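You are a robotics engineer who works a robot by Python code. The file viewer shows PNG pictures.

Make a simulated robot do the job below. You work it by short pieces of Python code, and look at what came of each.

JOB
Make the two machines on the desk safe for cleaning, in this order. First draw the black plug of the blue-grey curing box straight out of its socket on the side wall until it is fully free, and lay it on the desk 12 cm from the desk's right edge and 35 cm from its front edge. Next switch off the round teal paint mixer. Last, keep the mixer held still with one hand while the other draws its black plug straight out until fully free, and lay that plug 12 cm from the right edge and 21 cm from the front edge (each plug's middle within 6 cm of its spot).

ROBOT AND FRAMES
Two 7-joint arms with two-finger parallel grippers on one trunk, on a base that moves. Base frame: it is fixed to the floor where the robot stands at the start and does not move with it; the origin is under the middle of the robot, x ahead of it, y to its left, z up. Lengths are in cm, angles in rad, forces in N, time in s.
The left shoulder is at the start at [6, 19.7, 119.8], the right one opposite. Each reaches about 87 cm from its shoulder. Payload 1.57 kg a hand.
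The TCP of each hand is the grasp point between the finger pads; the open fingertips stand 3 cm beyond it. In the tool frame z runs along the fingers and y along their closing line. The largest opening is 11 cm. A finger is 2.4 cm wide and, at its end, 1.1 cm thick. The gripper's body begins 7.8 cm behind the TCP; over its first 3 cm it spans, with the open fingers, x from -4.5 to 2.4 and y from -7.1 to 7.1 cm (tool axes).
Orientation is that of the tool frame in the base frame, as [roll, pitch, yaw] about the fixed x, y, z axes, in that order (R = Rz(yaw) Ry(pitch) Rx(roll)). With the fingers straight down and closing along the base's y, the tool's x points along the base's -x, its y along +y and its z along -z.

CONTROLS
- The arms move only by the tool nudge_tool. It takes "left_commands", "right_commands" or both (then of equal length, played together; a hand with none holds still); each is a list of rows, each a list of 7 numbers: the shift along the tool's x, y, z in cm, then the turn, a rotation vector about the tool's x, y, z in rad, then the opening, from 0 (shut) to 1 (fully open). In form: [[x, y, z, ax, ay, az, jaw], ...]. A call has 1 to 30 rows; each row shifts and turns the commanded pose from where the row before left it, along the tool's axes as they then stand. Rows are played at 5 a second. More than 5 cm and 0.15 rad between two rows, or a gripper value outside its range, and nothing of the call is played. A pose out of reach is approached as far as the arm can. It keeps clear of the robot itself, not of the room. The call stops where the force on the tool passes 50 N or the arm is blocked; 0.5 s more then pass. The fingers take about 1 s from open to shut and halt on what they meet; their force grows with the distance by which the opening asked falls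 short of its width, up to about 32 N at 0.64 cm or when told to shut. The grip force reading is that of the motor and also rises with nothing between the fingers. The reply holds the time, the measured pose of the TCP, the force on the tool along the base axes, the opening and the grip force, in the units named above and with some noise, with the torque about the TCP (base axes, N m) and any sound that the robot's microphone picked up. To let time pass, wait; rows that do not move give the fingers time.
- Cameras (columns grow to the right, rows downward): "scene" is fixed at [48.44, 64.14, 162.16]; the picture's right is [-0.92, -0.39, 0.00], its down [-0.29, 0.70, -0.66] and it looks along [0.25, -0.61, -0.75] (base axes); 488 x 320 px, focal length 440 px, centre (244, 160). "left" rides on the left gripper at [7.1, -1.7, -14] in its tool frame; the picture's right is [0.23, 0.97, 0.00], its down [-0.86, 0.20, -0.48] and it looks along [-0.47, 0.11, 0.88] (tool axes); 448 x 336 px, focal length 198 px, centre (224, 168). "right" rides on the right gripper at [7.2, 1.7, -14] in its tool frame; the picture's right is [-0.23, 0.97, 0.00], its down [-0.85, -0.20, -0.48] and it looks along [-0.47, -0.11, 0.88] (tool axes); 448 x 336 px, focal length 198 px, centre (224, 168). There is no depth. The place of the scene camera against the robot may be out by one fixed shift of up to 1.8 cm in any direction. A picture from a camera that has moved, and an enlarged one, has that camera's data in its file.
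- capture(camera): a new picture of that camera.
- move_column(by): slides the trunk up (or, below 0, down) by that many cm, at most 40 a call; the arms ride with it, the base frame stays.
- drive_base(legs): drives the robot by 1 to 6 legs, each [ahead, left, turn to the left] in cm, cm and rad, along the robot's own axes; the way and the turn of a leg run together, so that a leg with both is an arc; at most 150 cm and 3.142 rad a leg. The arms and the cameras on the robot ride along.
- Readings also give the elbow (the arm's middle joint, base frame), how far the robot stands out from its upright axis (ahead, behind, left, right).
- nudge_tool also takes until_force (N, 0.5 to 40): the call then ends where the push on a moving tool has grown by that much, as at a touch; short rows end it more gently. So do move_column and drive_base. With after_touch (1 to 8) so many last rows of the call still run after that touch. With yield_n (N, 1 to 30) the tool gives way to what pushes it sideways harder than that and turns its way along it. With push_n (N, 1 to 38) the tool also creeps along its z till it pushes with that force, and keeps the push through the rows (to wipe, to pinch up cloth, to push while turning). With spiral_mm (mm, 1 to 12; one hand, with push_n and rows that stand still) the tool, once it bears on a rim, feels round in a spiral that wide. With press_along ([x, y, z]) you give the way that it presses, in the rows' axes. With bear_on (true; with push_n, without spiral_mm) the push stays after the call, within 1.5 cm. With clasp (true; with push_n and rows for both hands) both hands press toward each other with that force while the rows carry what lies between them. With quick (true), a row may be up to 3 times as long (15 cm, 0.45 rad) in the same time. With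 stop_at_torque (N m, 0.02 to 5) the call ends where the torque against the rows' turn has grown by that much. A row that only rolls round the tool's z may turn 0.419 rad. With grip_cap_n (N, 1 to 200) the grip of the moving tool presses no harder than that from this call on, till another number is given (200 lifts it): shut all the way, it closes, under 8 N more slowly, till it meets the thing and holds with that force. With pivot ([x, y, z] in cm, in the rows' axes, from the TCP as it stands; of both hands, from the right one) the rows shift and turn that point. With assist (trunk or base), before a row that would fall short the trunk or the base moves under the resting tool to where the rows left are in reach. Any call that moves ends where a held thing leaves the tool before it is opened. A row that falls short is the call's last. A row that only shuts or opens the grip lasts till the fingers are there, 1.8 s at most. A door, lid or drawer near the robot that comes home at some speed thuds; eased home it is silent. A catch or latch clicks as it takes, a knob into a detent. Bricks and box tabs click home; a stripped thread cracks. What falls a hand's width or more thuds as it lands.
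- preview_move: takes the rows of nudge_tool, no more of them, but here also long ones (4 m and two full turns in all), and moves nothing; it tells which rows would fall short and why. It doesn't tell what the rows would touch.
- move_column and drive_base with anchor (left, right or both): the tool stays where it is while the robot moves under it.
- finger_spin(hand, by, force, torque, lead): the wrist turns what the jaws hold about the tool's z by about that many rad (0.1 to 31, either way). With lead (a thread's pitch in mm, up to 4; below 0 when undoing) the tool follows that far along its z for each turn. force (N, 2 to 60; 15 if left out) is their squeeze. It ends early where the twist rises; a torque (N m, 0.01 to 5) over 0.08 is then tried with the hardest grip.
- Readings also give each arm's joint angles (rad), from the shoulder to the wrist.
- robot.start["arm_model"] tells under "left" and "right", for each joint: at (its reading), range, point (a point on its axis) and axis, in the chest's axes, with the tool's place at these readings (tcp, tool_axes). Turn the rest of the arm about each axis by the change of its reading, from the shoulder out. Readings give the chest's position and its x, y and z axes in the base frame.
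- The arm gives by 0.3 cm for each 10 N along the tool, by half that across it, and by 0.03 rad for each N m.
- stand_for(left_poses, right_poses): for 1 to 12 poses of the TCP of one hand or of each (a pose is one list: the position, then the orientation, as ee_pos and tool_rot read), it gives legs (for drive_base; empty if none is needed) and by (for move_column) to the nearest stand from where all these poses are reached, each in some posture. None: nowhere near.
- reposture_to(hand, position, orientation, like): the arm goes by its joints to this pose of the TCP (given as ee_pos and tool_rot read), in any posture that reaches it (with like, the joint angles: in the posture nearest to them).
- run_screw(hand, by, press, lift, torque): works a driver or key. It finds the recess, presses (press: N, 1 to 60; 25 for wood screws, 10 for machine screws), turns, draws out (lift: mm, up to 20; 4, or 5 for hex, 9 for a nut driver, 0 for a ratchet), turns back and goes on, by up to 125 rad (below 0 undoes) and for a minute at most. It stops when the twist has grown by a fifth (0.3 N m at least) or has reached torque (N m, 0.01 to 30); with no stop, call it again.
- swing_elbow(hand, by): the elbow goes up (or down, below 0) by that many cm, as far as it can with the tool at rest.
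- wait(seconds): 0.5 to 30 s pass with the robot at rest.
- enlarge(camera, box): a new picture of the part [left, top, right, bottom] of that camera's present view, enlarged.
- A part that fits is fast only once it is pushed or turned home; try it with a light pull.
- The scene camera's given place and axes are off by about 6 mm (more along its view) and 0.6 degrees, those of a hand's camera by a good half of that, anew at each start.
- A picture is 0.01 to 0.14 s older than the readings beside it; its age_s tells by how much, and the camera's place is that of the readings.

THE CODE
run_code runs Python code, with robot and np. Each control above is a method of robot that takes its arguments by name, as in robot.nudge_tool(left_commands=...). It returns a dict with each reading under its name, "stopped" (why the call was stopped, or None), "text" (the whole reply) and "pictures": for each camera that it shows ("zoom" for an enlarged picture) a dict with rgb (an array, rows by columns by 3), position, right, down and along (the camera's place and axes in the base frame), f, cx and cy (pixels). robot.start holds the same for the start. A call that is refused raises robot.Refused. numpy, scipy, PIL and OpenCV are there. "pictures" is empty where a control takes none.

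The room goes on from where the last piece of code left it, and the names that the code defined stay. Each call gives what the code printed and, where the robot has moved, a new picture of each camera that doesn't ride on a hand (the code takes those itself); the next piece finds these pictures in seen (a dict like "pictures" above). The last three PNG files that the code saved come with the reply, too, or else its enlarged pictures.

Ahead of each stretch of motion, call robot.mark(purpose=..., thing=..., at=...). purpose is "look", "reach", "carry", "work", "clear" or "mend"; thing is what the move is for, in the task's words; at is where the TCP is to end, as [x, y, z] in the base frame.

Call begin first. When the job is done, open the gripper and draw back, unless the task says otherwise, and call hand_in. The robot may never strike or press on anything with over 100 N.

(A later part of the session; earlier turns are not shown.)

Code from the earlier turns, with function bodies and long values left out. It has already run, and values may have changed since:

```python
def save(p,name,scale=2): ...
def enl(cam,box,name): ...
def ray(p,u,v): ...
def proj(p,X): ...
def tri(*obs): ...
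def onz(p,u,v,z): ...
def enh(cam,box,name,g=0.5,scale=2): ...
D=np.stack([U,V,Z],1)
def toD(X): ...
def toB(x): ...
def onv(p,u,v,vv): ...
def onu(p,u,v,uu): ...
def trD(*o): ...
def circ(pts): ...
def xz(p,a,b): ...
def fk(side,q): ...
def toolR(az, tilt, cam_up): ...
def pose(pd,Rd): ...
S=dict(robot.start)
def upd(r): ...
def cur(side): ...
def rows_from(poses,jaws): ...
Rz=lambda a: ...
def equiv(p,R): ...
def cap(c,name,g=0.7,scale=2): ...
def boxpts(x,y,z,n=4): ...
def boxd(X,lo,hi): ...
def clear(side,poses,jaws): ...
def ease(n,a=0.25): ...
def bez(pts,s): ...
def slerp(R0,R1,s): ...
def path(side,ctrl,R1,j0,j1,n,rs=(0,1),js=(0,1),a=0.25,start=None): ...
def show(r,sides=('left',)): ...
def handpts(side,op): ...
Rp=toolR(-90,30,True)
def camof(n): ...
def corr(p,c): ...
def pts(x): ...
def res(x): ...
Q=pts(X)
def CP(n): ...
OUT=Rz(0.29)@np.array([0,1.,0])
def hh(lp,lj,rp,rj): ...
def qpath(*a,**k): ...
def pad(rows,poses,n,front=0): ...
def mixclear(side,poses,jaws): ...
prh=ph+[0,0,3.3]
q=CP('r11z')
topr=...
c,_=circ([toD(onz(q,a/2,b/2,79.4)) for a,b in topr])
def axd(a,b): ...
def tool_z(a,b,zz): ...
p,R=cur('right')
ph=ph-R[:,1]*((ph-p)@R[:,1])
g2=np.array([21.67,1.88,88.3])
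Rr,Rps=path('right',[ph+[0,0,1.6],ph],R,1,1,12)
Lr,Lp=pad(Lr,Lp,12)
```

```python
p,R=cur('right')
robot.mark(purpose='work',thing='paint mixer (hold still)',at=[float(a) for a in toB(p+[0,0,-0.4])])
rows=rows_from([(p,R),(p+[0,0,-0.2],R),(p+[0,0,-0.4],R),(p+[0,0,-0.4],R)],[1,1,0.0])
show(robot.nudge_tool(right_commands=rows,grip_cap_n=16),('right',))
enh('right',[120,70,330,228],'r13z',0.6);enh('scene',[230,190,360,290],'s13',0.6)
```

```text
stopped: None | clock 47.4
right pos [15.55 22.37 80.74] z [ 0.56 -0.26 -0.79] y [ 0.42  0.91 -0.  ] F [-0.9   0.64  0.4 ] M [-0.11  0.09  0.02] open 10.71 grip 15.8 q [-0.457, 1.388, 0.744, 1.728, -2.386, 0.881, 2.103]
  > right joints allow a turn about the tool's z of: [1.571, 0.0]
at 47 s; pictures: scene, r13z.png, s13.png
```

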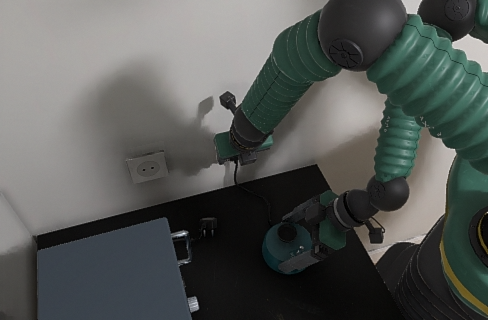

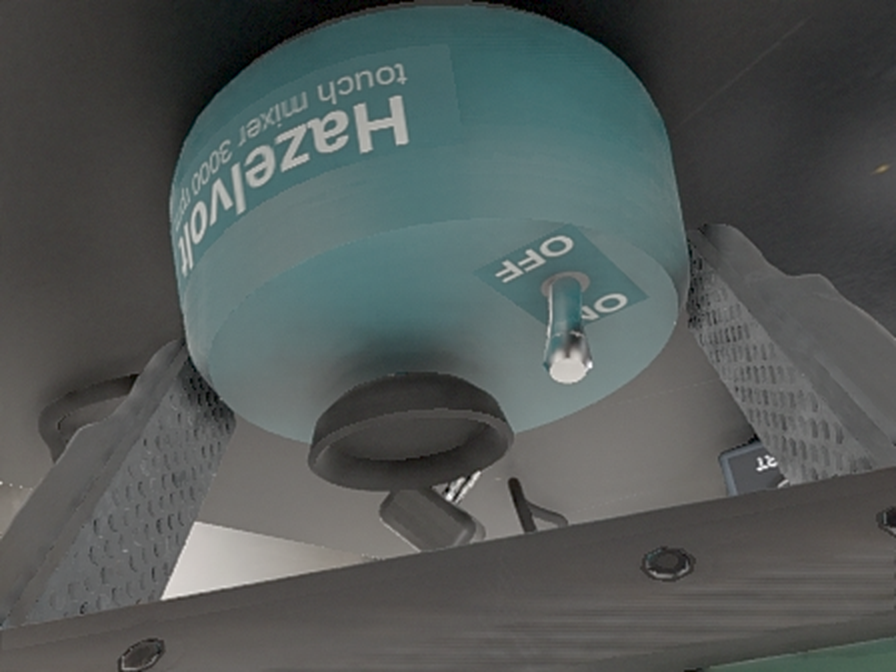

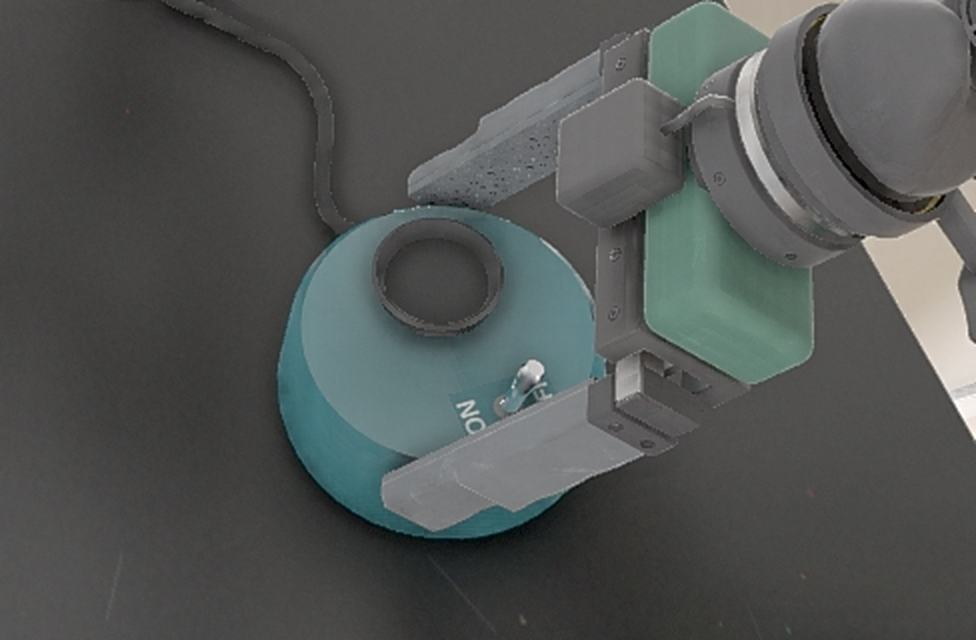

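```python
p,R=cur('left');pr,Rr_=cur('right')
robot.mark(purpose='work',thing='black plug of the paint mixer',at=[float(a) for a in toB(p+4*OUT)])
show(robot.nudge_tool(left_commands=[[0,0.05,0,0,0,0,0.0]],right_commands=rows_from([(pr,Rr_),(pr+[0,0,-0.2],Rr_)],[0.0])),('left','right'))
if 3.0<S['left_opening']<3.9 and S['left_grip_force']>28 and S['right_opening']>10.2 and S['right_grip_force']>10:
    p,R=cur('left')
    rows,poses=path('left',[p+4*OUT],R,0,0,12,a=0.35)
    t=robot.preview_move(left_commands=rows)['text'];h=hh(poses,[.33]*13,[cur('right')]*13,[1]*13);print(t,h)
    if 'every row' in t and h[0]>2:
        show(robot.nudge_tool(left_commands=rows),('left','right'))
enh('left',[150,70,310,190],'l14z',0.6);enh('scene',[170,110,390,290],'s14',0.5);cap('right','r14',0.6)
```

```text
stopped: None | clock 48.3
left pos [21.63  1.81 88.29] z [-0.   -0.5  -0.87] y [-1.  0.  0.] F [-0.79  0.15  0.4 ] M [-0.01 -0.    0.04] open 3.52 grip 31.8 q [0.337, 0.932, 0.241, 1.785, 1.269, 0.164, 1.154]
right pos [15.52 22.36 80.74] z [ 0.56 -0.26 -0.79] y [ 0.42  0.91 -0.  ] F [-1.31  1.39  5.2 ] M [-0.41  0.21 -0.19] open 10.71 grip 15.4 q [-0.457, 1.388, 0.742, 1.728, -2.391, 0.88, 2.103]
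  > left joints allow a turn about the tool's z of: [6.283, -1.92]
  > right joints allow a turn about the tool's z of: [1.571, 0.0]
left max step 0.51 0.0 {'wall': (1.0, 'fing'), 'box': (10.2, 'body')}
every row is in reach (5.3, 12, 'body', 'body')
stopped: None | clock 51.6
left pos [21.72  5.9  88.26] z [-0.   -0.5  -0.87] y [-1. -0.  0.] F [ 0.52 -1.24  0.6 ] M [-0.06 -0.01  0.04] open 3.52 grip 31.6 q [0.634, 0.956, 0.51, 1.915, 1.312, -0.005, 0.916]
right pos [15.5  22.37 80.74] z [ 0.56 -0.26 -0.79] y [ 0.42  0.91 -0.  ] F [-2.56  1.01  3.2 ] M [ 0.36 -0.14  0.28] open 10.71 grip 16.3 q [-0.456, 1.388, 0.744, 1.73, -2.389, 0.88, 2.103]
  > left joints allow a turn about the tool's z of: [6.283, -2.967]
  > heard: pop
at 52 s; pictures: scene, l14z.png, s14.png, r14.png
```

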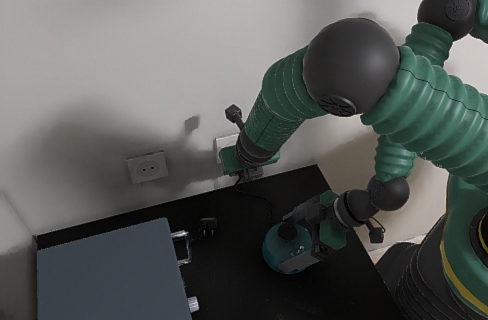

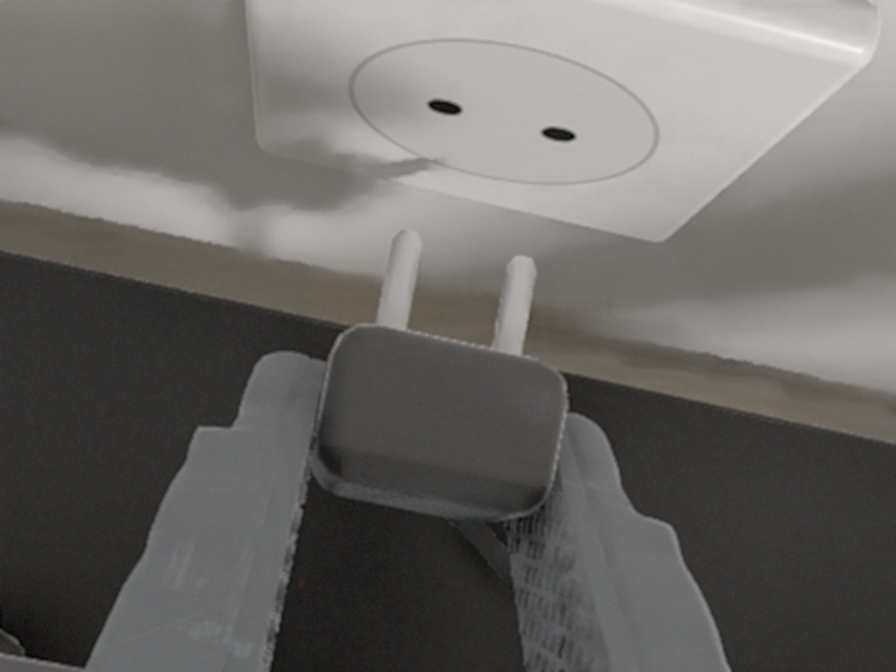

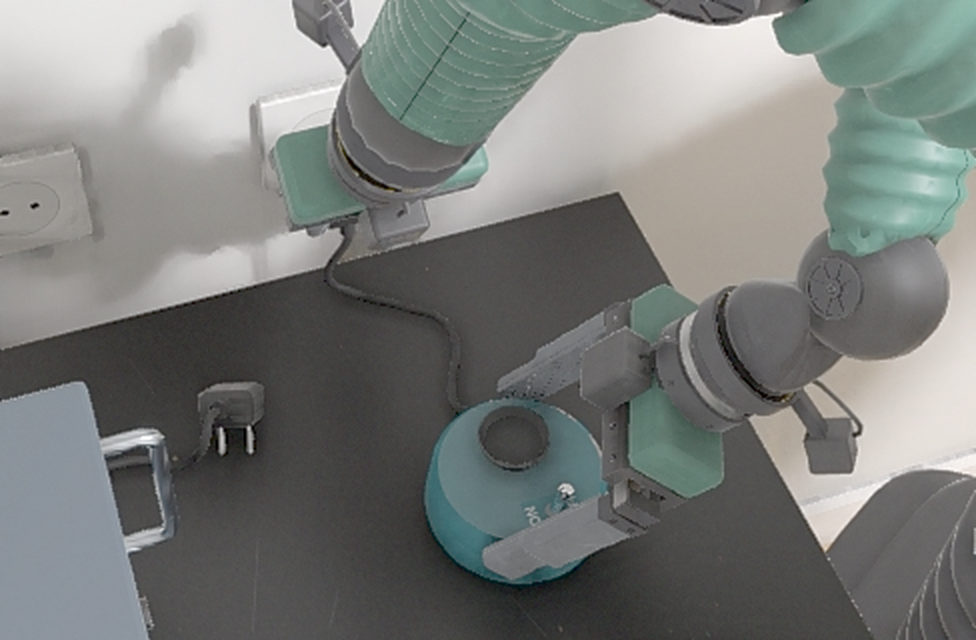

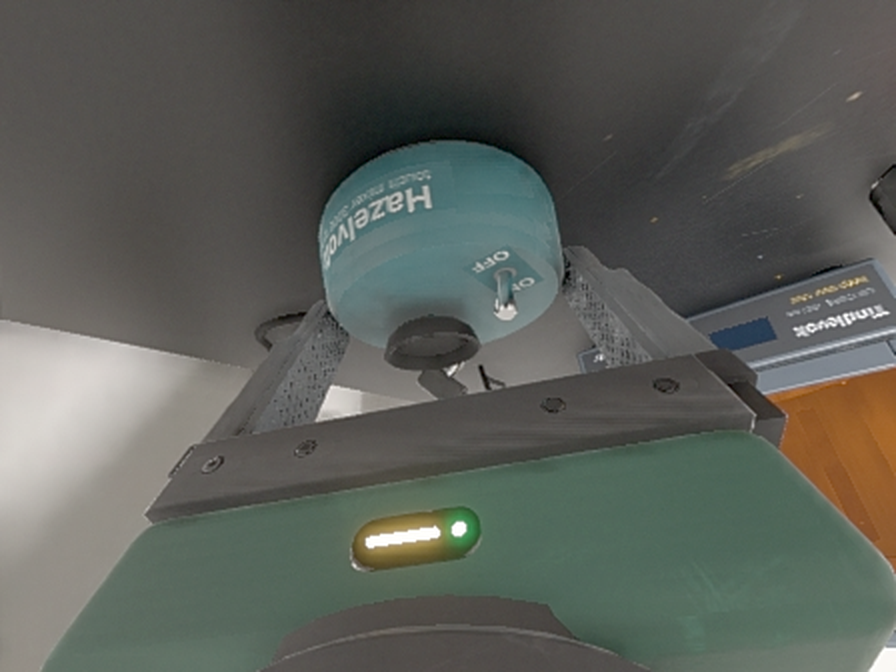

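```python
p0,R0=cur('left');off=np.array([0.65,0,2.23]);pc0=p0+R0@off
def lay(laz,lt,end,n=21):
    Rl=toolR(laz,lt,True);poses=[(p0,R0)]
    for s in ease(n,0.2)[1:]:
        R=slerp(R0,Rl,s);pc=bez([pc0,[22.8,9,86.8],[23,end[1],84.5],end],s);poses.append((pc-R@off,R))
    return rows_from(poses,[0]*n),poses
for laz,lt in[(-180,-28),(-190,-25),(-190,-30),(-185,-32)]:
    rows,poses=lay(laz,lt,[22.5,11.2,79.3]);fin=(poses[-1][0]+[0,0,-2.4],poses[-1][1]);al=poses+[fin]
    print(laz,lt,np.linalg.norm(np.array(rows)[:,3:6],axis=1).max().round(3),clear('left',al,[.33]*23),hh(al,[.5]*23,[cur('right')]*23,[1]*23),robot.preview_move(left_commands=rows_from(al,[0]*22))['text'][:200])
```

```text
-180 -28 0.108 {'wall': (5.1, 'fing'), 'box': (9.9, 'body')} (1.7, 22, 'body', 'body') every row is in reach
-190 -25 0.115 {'wall': (5.1, 'fing'), 'box': (9.9, 'body')} (3.1, 22, 'body', 'body') every row is in reach
-190 -30 0.117 {'wall': (5.1, 'fing'), 'box': (10.0, 'body')} (2.3, 22, 'wrist', 'body') every row is in reach
-185 -32 0.114 {'wall': (5.1, 'fing'), 'box': (10.0, 'body')} (1.7, 21, 'body', 'body') every row is in reach
at 52 s; pictures: scene
```

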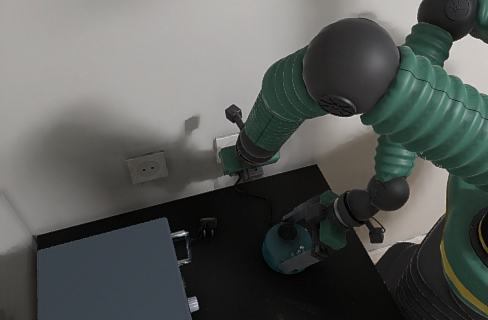

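```python
rows,poses=lay(-190,-25,[22.5,11.2,79.5],18)
robot.mark(purpose='carry',thing='black plug of the paint mixer',at=[float(a) for a in toB(poses[-1][0]+[0,0,-2.3])])
r=robot.nudge_tool(left_commands=rows);show(r,('left','right'))
if not r['stopped'] and np.linalg.norm(S['left_ft_force'])<3.5:
    p,R=cur('left')
    rows,poses=path('left',[p+[-0.6,0.3,-3.0]],R,0,0,9,a=0.1)
    show(robot.nudge_tool(left_commands=rows,until_force=3.5),('left','right'))
p,R=cur('left');print('plug',p+R@off)
enh('left',[120,50,330,208],'l15z',0.5);enh('scene',[180,170,320,270],'s15',0.5)
```

```text
stopped: None | clock 55.4
left pos [22.18 11.45 81.75] z [ 0.42 -0.08 -0.9 ] y [ 0.17  0.99 -0.01] F [-0.02  1.2   2.1 ] M [-0.05 -0.09  0.05] open 3.52 grip 32.1 q [-0.456, 1.094, -0.45, 1.901, 0.433, -0.003, 0.724]
right pos [15.49 22.53 80.84] z [ 0.56 -0.26 -0.79] y [ 0.42  0.91 -0.  ] F [-2.44  1.3   3.8 ] M [ 0.43 -0.16  0.36] open 10.71 grip 15.3 q [-0.457, 1.388, 0.744, 1.726, -2.386, 0.878, 2.101]
  > left joints allow a turn about the tool's z of: [6.283, -4.712]
left max step 0.38 0.0 {'wall': (6.1, 'body'), 'box': (13.2, 'body')}
stopped: stopped in row 8 (left hand): the force on the tool changed by as much as was asked; the commanded pose now lies on the row's line, as far along as the tool got | clock 57.5
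left pos [21.66 11.47 79.73] z [ 0.42 -0.08 -0.9 ] y [ 0.17  0.99 -0.01] F [-0.23  1.12  2.9 ] M [-0.04 -0.15  0.02] open 3.52 grip 31.2 q [-0.457, 1.148, -0.433, 1.883, 0.449, -0.038, 0.737]
right pos [15.46 22.55 80.83] z [ 0.56 -0.26 -0.79] y [ 0.42  0.91 -0.  ] F [-0.5   1.88  0.3 ] M [ 0.03 -0.03  0.09] open 10.71 grip 15.4 q [-0.457, 1.388, 0.744, 1.728, -2.388, 0.878, 2.101]
  > left joints allow a turn about the tool's z of: [1.92, -3.491]
  > stopped in row 8 (left hand): the force on the tool changed by as much as was asked; the commanded pose now lies on the row's line, as far along as the tool got
plug [22.02 11.39 77.44]
at 58 s; pictures: scene, l15z.png, s15.png
```

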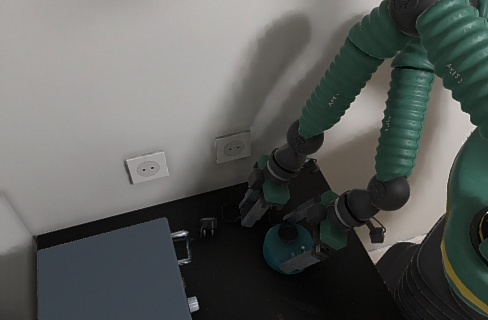

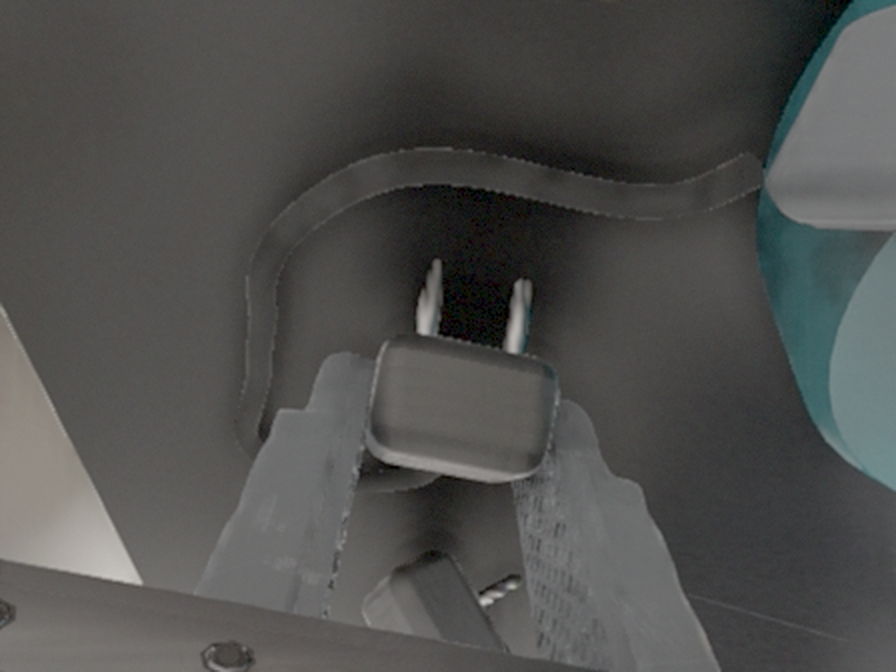

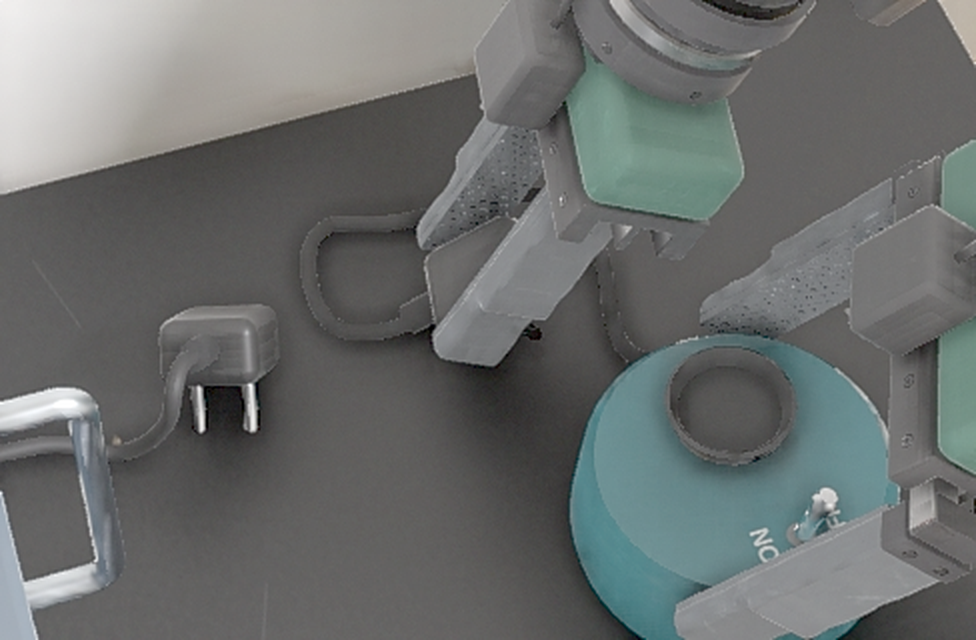

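```python
p,R=cur('left')
robot.mark(purpose='clear',thing='paint mixer and its black plug',at=[float(a) for a in toB(p)])
show(robot.nudge_tool(left_commands=[[0]*6+[j] for j in[0.36,0.52]],right_commands=[[0]*6+[j] for j in[0,1]]),('left','right'))
enh('left',[120,50,330,208],'l16z',0.5);enh('scene',[180,170,320,270],'s16',0.5)
pL,RL=cur('left');pR,RR=cur('right')
eL=pL+[0,0,15];eR=np.array([11,20,94.])
Lr,Lp=path('left',[pL+[-1,0,7],eL],RL,0.52,0.52,11);Rr,Rps=path('right',[pR+[0,0,7],eR],toolR(-25,28,False),1,1,11)
print(hh(Lp,[.52]*12,Rps,[1]*12),robot.preview_move(left_commands=Lr,right_commands=Rr)['text'])
```

```text
stopped: None | clock 59.3
left pos [21.7  11.5  79.54] z [ 0.41 -0.08 -0.91] y [ 0.17  0.99 -0.01] F [ 0.61  0.4  -0.2 ] M [-0.02  0.01 -0.01] open 5.74 grip 0.3 q [-0.445, 1.145, -0.426, 1.878, 0.443, -0.03, 0.731]
right pos [15.52 22.5  80.82] z [ 0.55 -0.26 -0.79] y [ 0.42  0.91 -0.  ] F [-0.23  1.12 -0.5 ] M [ 0.01  0.   -0.01] open 11.0 grip 0.0 q [-0.456, 1.386, 0.744, 1.73, -2.384, 0.878, 2.1]
  > left_mean force: [-0.27, -0.43, 0.42]
  > right_mean force: [-1.28, -0.49, 0.76]
  > left joints allow a turn about the tool's z of: [2.094, -3.491]
  > right joints allow a turn about the tool's z of: [1.571, 0.0]
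left max step 1.88 0.0 {'wall': (6.1, 'body'), 'box': (13.6, 'fing')}
right max step 1.81 0.021 {'wall': (14.2, 'fing'), 'box': (16.9, 'fing')}
(0.3, 11, 'cam', 'body') every row is in reach
at 59 s; pictures: scene, l16z.png, s16.png
```

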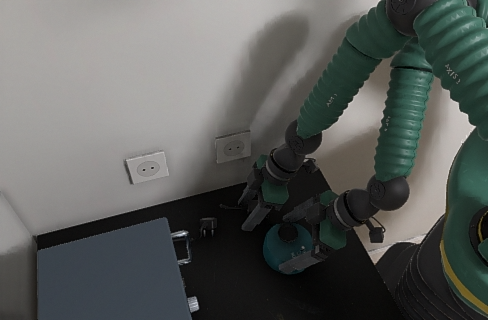

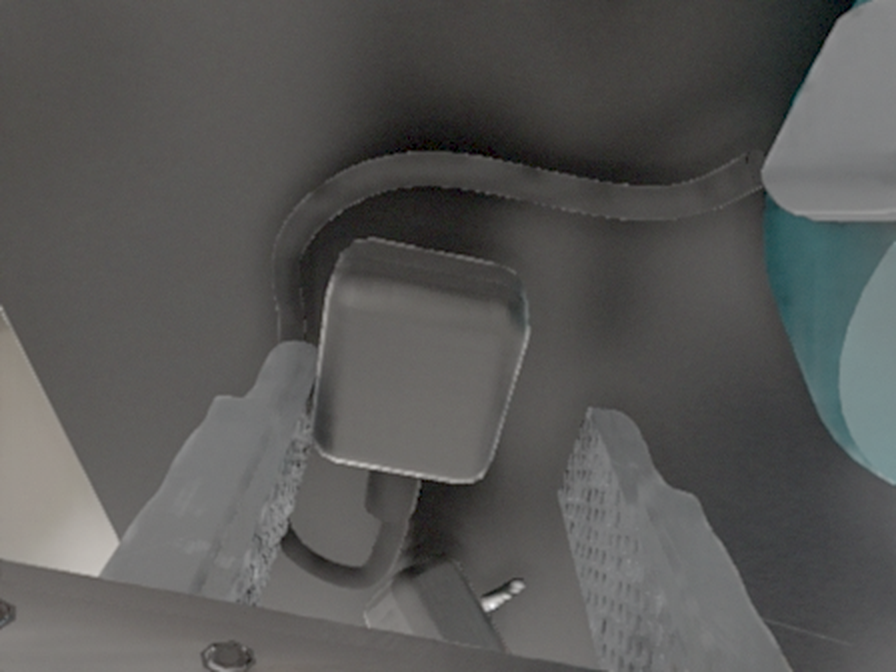

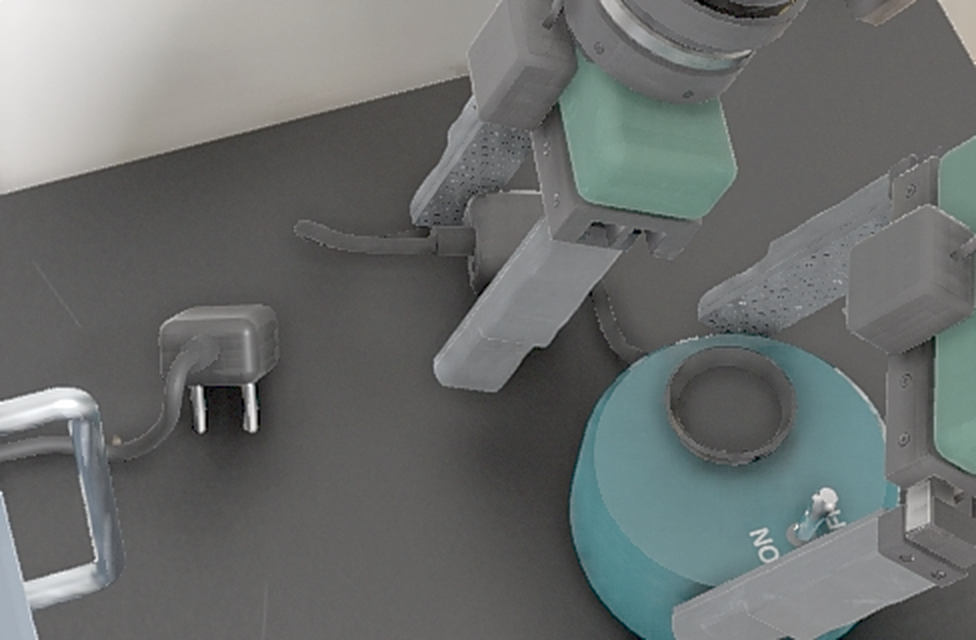

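```python
robot.mark(purpose='clear',thing='black plug of the paint mixer',at=[float(a) for a in toB(pL)])
show(robot.nudge_tool(left_commands=[[0,-0.12,0,0,0,0,float(j)] for j in np.linspace(0.56,0.8,7)]),('left','right'))
enh('left',[100,50,310,208],'l17z',0.5);enh('scene',[180,170,320,270],'s17',0.5)
```

```text
stopped: None | clock 61.0
left pos [21.75 10.64 79.7 ] z [ 0.41 -0.08 -0.91] y [ 0.17  0.99 -0.01] F [0.28 0.02 0.4 ] M [-0.02 -0.02  0.  ] open 8.75 grip 0.3 q [-0.463, 1.154, -0.438, 1.85, 0.452, -0.002, 0.738]
right pos [15.51 22.5  80.81] z [ 0.56 -0.26 -0.79] y [ 0.42  0.91 -0.  ] F [-0.17 -0.51  0.1 ] M [ 0.01  0.   -0.01] open 11.0 grip 0.0 q [-0.457, 1.388, 0.744, 1.73, -2.384, 0.878, 2.1]
  > left joints allow a turn about the tool's z of: [3.665, -4.538]
at 61 s; pictures: scene, l17z.png, s17.png
```

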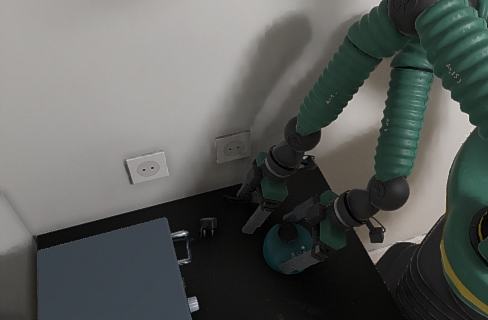

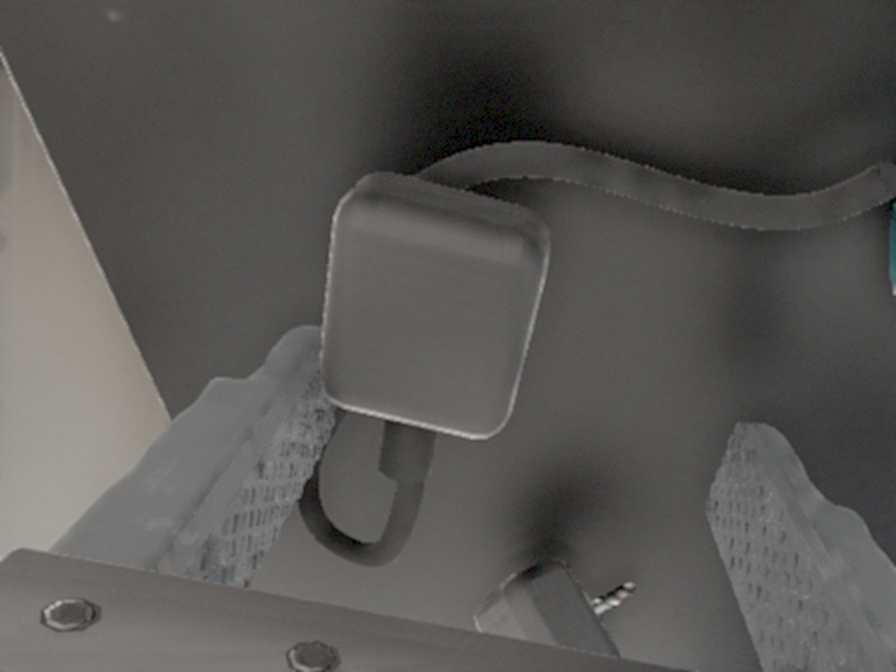

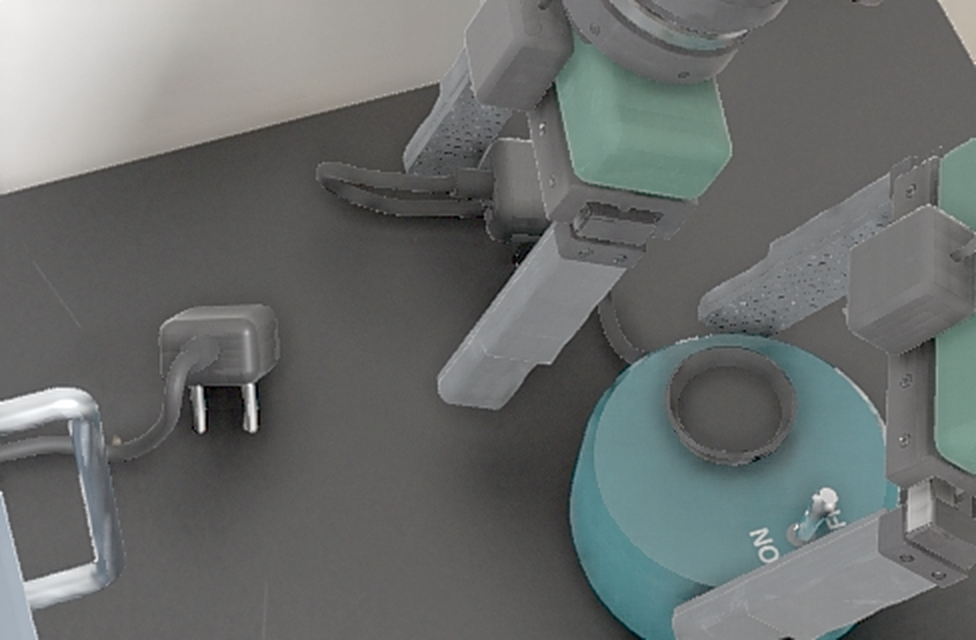

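```python
q=CP('l17z');s=CP('s17')
re=trD((q,403/2,477/2),(s,455/2,183/2));rb=trD((q,412/2,420/2),(s,492/2,182/2));print(re,rb)
import cv2
def plugpose(q,corners):
    obj=np.array([[-1.75,1.75,0],[1.75,1.75,0],[1.75,-1.75,0],[-1.75,-1.75,0]]);K=np.array([[q['f'],0,q['cx']],[0,q['f'],q['cy']],[0,0,1]])
    ok,rv,tv,e=cv2.solvePnPGeneric(obj,np.array(corners)/2.,K,None,flags=cv2.SOLVEPNP_IPPE)
    A=np.stack([q['right'],q['down'],q['along']],1);return [toD(q['position']+A@t.ravel()) for t in tv]
print(plugpose(q,[(332,195),(548,245),(503,445),(319,402)]))
m=trD((q,435/2,305/2),(s,535/2,190/2));print(m);p,R=cur('left');print('in tool',R.T@(m[0]-p))
show(robot.wait(seconds=2))
enh('left',[100,50,310,208],'l18z',0.5);enh('scene',[205,180,265,220],'s18',0.5);enh('right',[90,120,210,210],'r18',0.5)
```

```text
(array([22.  ,  8.04, 79.12]), array([0.18, 0.18])) (array([20.65,  8.25, 78.83]), array([0.14, 0.14]))
[array([18.59,  8.46, 78.67]), array([18.48,  8.57, 78.67])]
(array([18.97,  8.44, 77.66]), array([0.01, 0.01]))
in tool [ 3.01 -2.62  0.88]
stopped: None | clock 63.0
left pos [21.75 10.62 79.7 ] z [ 0.41 -0.08 -0.91] y [ 0.17  0.99 -0.01] F [-0.77  0.79  0.2 ] M [ 0.01 -0.01  0.  ] open 8.75 grip 0.2 q [-0.463, 1.154, -0.438, 1.85, 0.452, -0.002, 0.738]
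  > left_mean force: [-0.03, -0.14, 0.13]
  > right_mean force: [0.08, -0.13, 0.06]
at 63 s; pictures: scene, l18z.png, s18.png, r18.png
```

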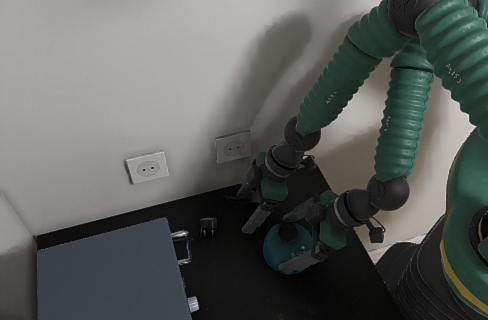

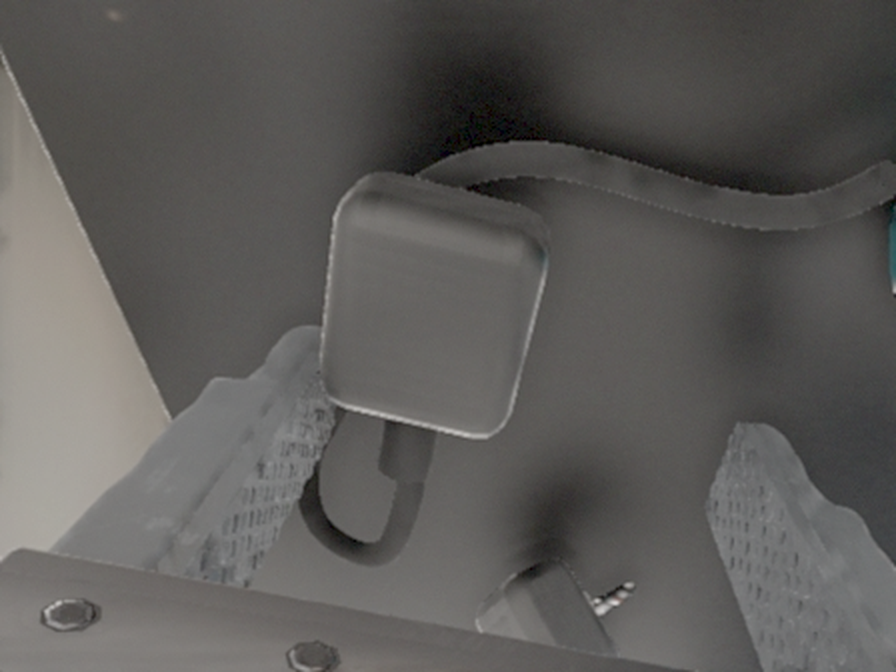

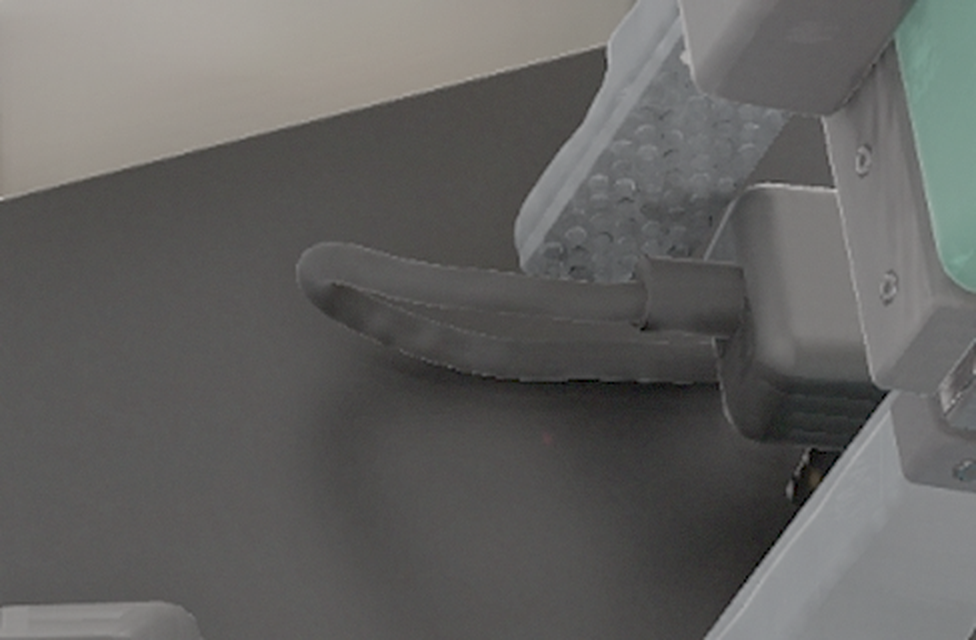

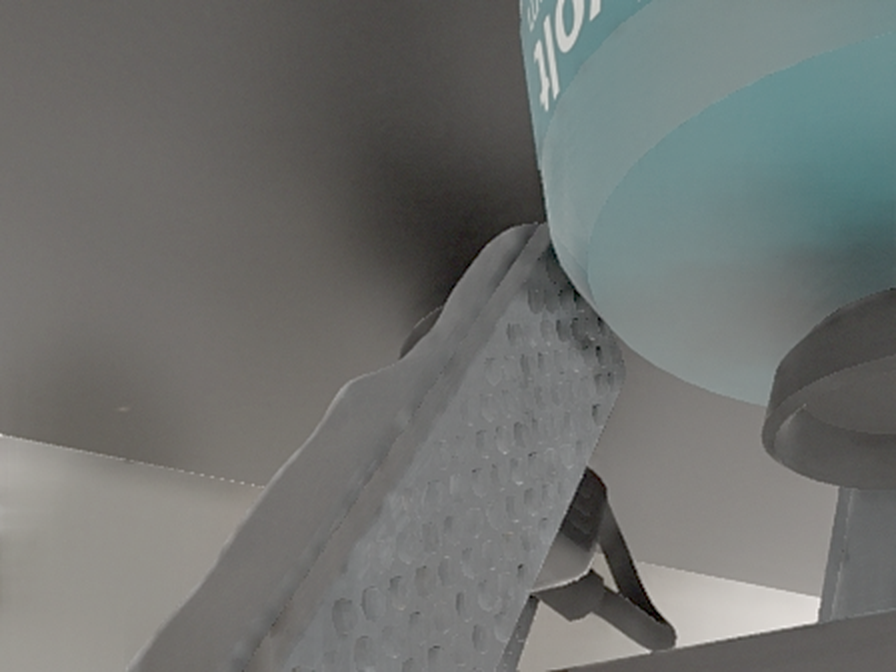

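```python
pL,RL=cur('left');pR,RR=cur('right')
eL=pL+[1.5,0,6.5];eR=np.array([14,27,93.])
Lr,Lp=path('left',[pL+[1.2,0,2],eL],RL,0.8,0.9,12,js=(0,0.3));Rr,Rps=path('right',[pR+[0,0,5],pR+[0,0,9],eR],toolR(-25,30,False),1,1,12,rs=(0.3,1))
h=hh(Lp,[.9]*13,Rps,[1]*13);t=robot.preview_move(left_commands=Lr,right_commands=Rr)['text'];print(h,t,mixclear('right',Rps,[1]*13))
if h[0]>2 and 'every row' in t:
    robot.mark(purpose='clear',thing='paint mixer and its black plug',at=[float(a) for a in toB(eR)])
    show(robot.nudge_tool(left_commands=Lr,right_commands=Rr),('left','right'))
    enh('left',[90,10,330,190],'l19z',0.5);enh('scene',[180,170,330,280],'s19',0.5);cap('right','r19',0.5)
```

```text
left max step 0.88 0.0 {'wall': (5.2, 'body'), 'box': (11.4, 'fing')}
right max step 1.52 0.021 {'wall': (16.6, 'fing'), 'box': (16.7, 'fing')}
(2.8, 6, 'wrist', 'body') every row is in reach 1.4
stopped: None | clock 66.6
left pos [23.09 10.54 86.14] z [ 0.41 -0.08 -0.91] y [ 0.17  0.99 -0.01] F [-0.13 -0.15 -0.1 ] M [ 0.   -0.01  0.  ] open 9.86 grip 0.1 q [-0.394, 0.946, -0.41, 1.922, -0.48, 0.099, 1.536]
right pos [14.02 26.96 93.  ] z [ 0.46 -0.21 -0.86] y [0.42 0.91 0.  ] F [-0.2  -0.23  0.6 ] M [ 0.04 -0.    0.  ] open 11.0 grip 0.1 q [-0.424, 1.086, 0.951, 1.864, -1.859, 0.908, 1.81]
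  > left joints allow a turn about the tool's z of: [5.236, -0.175]
  > right joints allow a turn about the tool's z of: [1.745, -0.175]
at 67 s; pictures: scene, l19z.png, s19.png, r19.png
```

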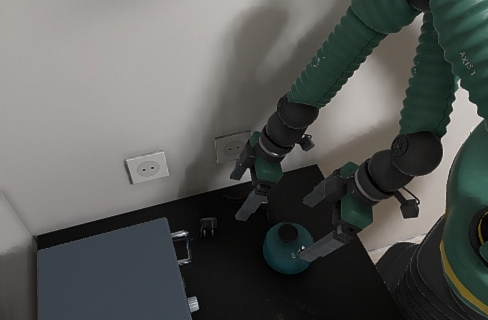

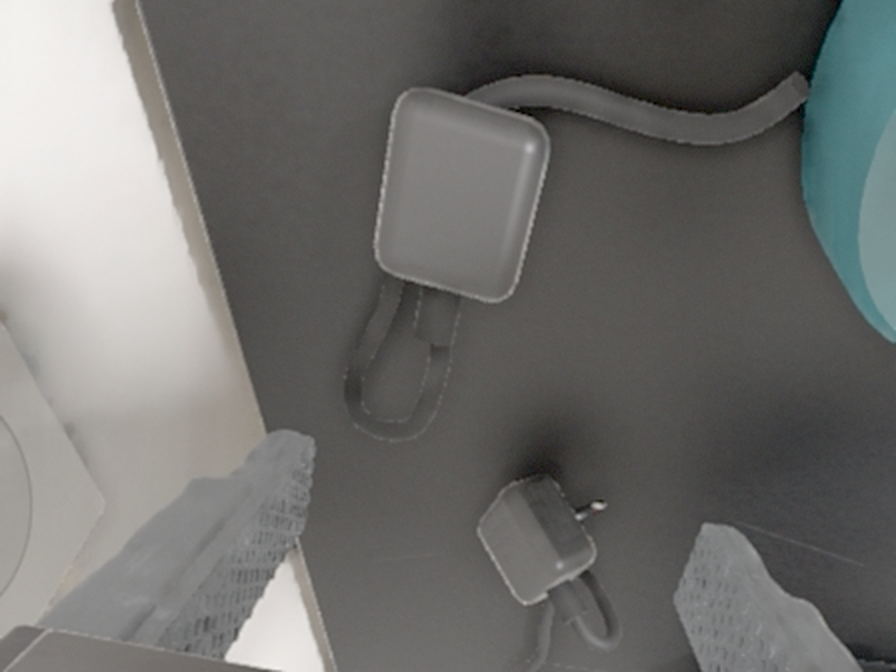

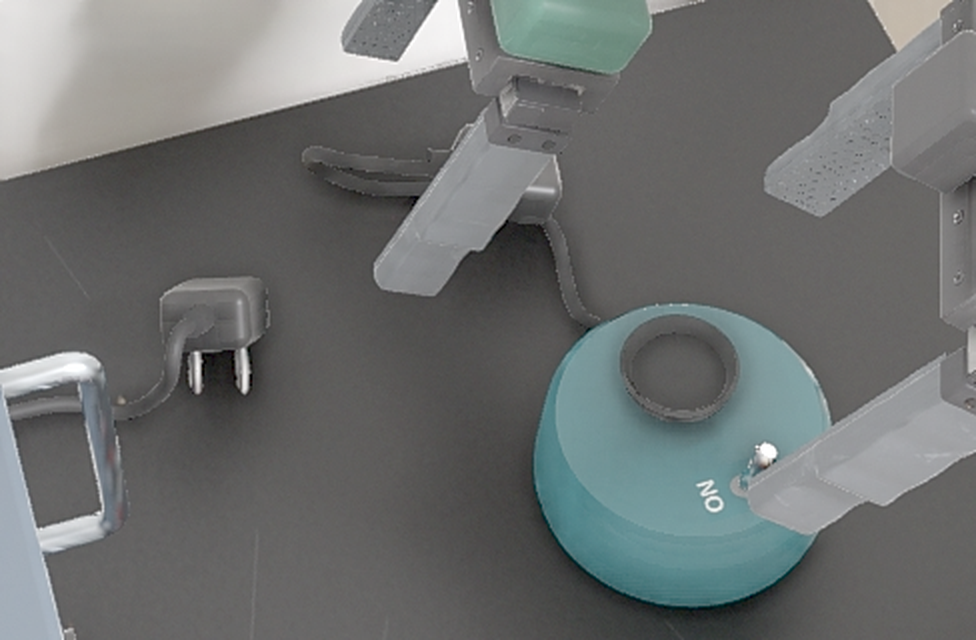

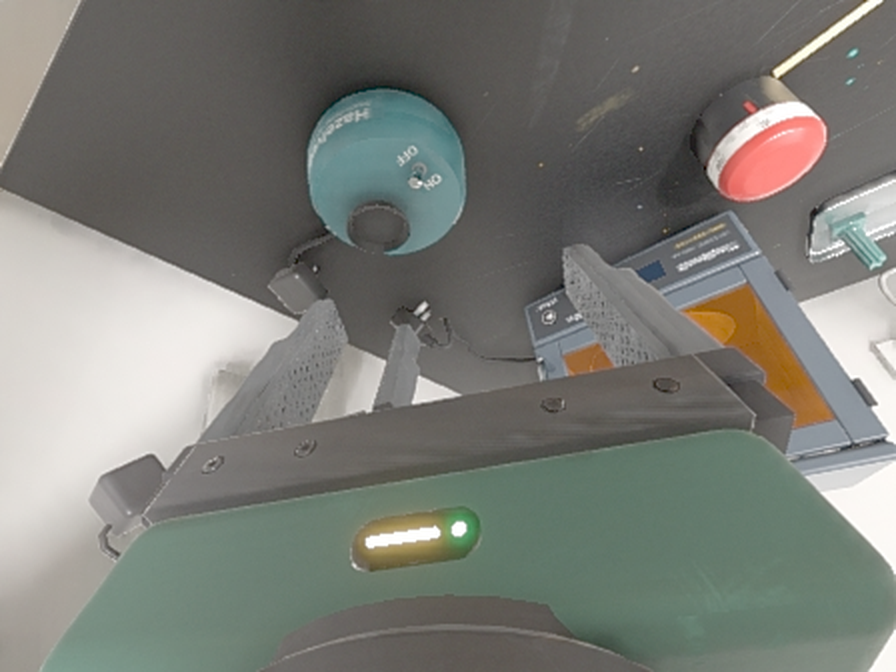

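```python
enh('right',[120,112,190,165],'r20',0.5);enh('right',[180,135,250,188],'r21',0.5)
print(plugpose(CP('l19z'),[(396,82),(553,122),(510,307),(372,268)]))
m=trD((CP('l19z'),461/2,194/2),(CP('r19'),298/2,287/2),(CP('s19'),510/2,170/2));print(m)
print(trD((CP('l19z'),433/2,343/2),(CP('s19'),428/2,160/2)))
for n,x,t in [('p2',m[0],(21,12)),('p1',np.array([31.6,11.07,77.2]),(35,12))]:
    d=(Rz(-0.29)@(x-Q['corner']));print(n,d,np.linalg.norm(d[:2]-t))
```

```text
[array([17.82,  8.56, 80.32]), array([17.83,  8.71, 80.35])]
(array([18.85,  8.53, 77.79]), array([0.19, 0.27, 0.2 ]))
(array([21.99,  7.87, 79.22]), array([0.14, 0.14]))
p2 [19.08  8.33  3.35] 4.145578345376781
p1 [31.84 10.8   2.77] 3.377172283933626
at 67 s; pictures: r20.png, r21.png
```

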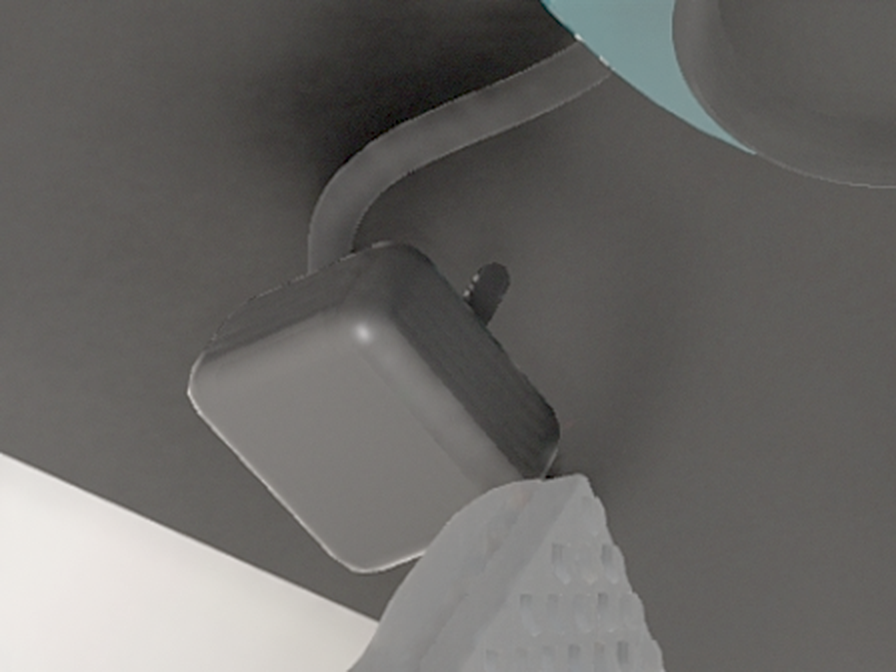

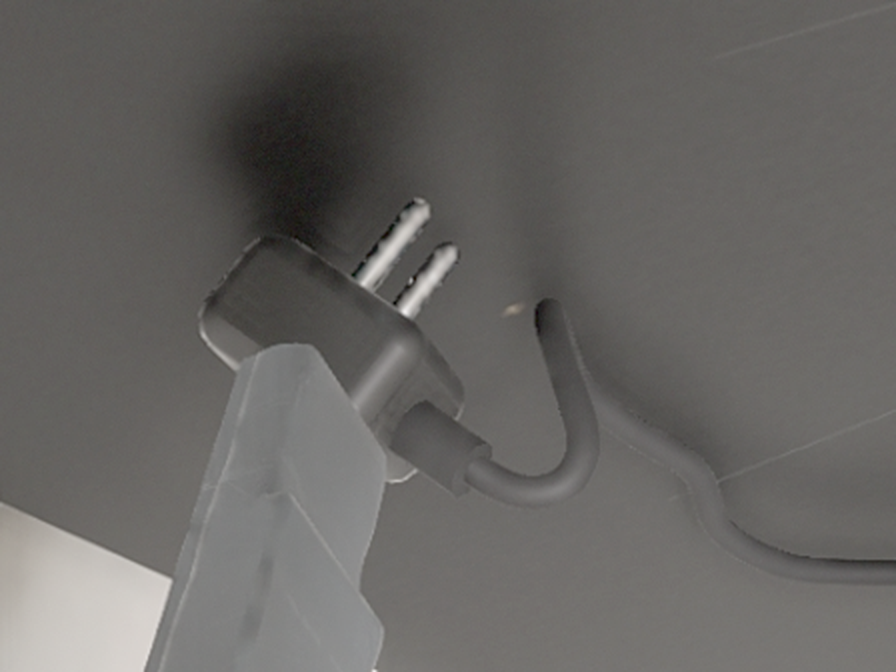

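```python
print('p2 pin',trD((CP('r20'),493/2,278/2),(CP('s18'),800/2,487/2)))
print('p1 pins',trD((CP('r21'),418/2,210/2),(CP('s19'),244/2,387/2)),trD((CP('r21'),448/2,253/2),(CP('s19'),196/2,387/2)))
print('paint speck on desk',trD((CP('r21'),514/2,310/2),(CP('s19'),120/2,400/2)))
print('p2 corner',trD((CP('r20'),363/2,333/2),(CP('l19z'),530/2,147/2),(CP('s19'),548/2,190/2)))
print('toggle tip',trD((CP('r19'),414/2,183/2),(CP('s19'),767/2,453/2)))
print('mixer',circ([toD(onz(CP('s19'),a/2,b/2,79.3)) for a,b in [(556,420),(600,498),(700,536),(822,425),(790,345),(685,304),(590,340)]]))
pL,RL=cur('left');eL=pL+[1.5,1.5,9]
Lr,Lp=path('left',[eL],RL,0.9,1,7)
print(hh(Lp,[1]*8,[cur('right')]*8,[1]*8),robot.preview_move(left_commands=Lr)['text'])
```

```text
p2 pin (array([20.08,  9.73, 75.41]), array([0.07, 0.07]))
p1 pins (array([31.21, 13.78, 75.77]), array([0.04, 0.04])) (array([32.95, 13.06, 75.45]), array([0.07, 0.07]))
paint speck on desk (array([35.86, 12.42, 74.96]), array([0.06, 0.06]))
p2 corner (array([17.69, 10.06, 78.05]), array([0.19, 0.13, 0.1 ]))
toggle tip (array([15.03, 25.49, 81.84]), array([0.03, 0.03]))
mixer (array([16.31, 21.97,  4.85]), np.float64(0.0919918510811657))
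left max step 1.76 0.0 {'wall': (5.2, 'body'), 'box': (9.3, 'fing')}
(5.5, 0, 'body', 'fing') every row is in reach
at 67 s; pictures: scene
```

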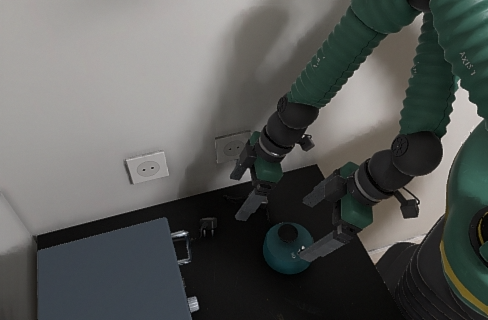

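```python
robot.mark(purpose='clear',thing='black plug of the paint mixer',at=[float(a) for a in toB(eL)])
show(robot.nudge_tool(left_commands=Lr),('left','right'))
cap('left','l22',0.5);enh('scene',[110,110,350,290],'s22',0.5);enh('right',[120,40,270,180],'r22',0.5)
print(2*proj(CP('s22'),toB([18.85,8.53,77.8])),2*proj(CP('s22'),toB([31.6,11.07,77.2])))
```

```text
stopped: None | clock 68.5
left pos [24.7  12.13 95.06] z [ 0.41 -0.07 -0.91] y [0.17 0.98 0.  ] F [ 0.16  0.65 -0.6 ] M [-0.02  0.01 -0.01] open 10.96 grip 0.1 q [-0.295, 0.66, -0.354, 2.009, -0.503, 0.264, 1.388]
right pos [14.03 26.95 92.97] z [ 0.45 -0.21 -0.86] y [0.42 0.91 0.  ] F [0.56 0.97 0.7 ] M [-0.01 -0.    0.01] open 11.0 grip 0.1 q [-0.424, 1.086, 0.951, 1.864, -1.859, 0.906, 1.81]
  > left joints allow a turn about the tool's z of: [5.061, -1.92]
[587.67 318.43] [409.68 404.89]
at 69 s; pictures: scene, l22.png, s22.png, r22.png
```

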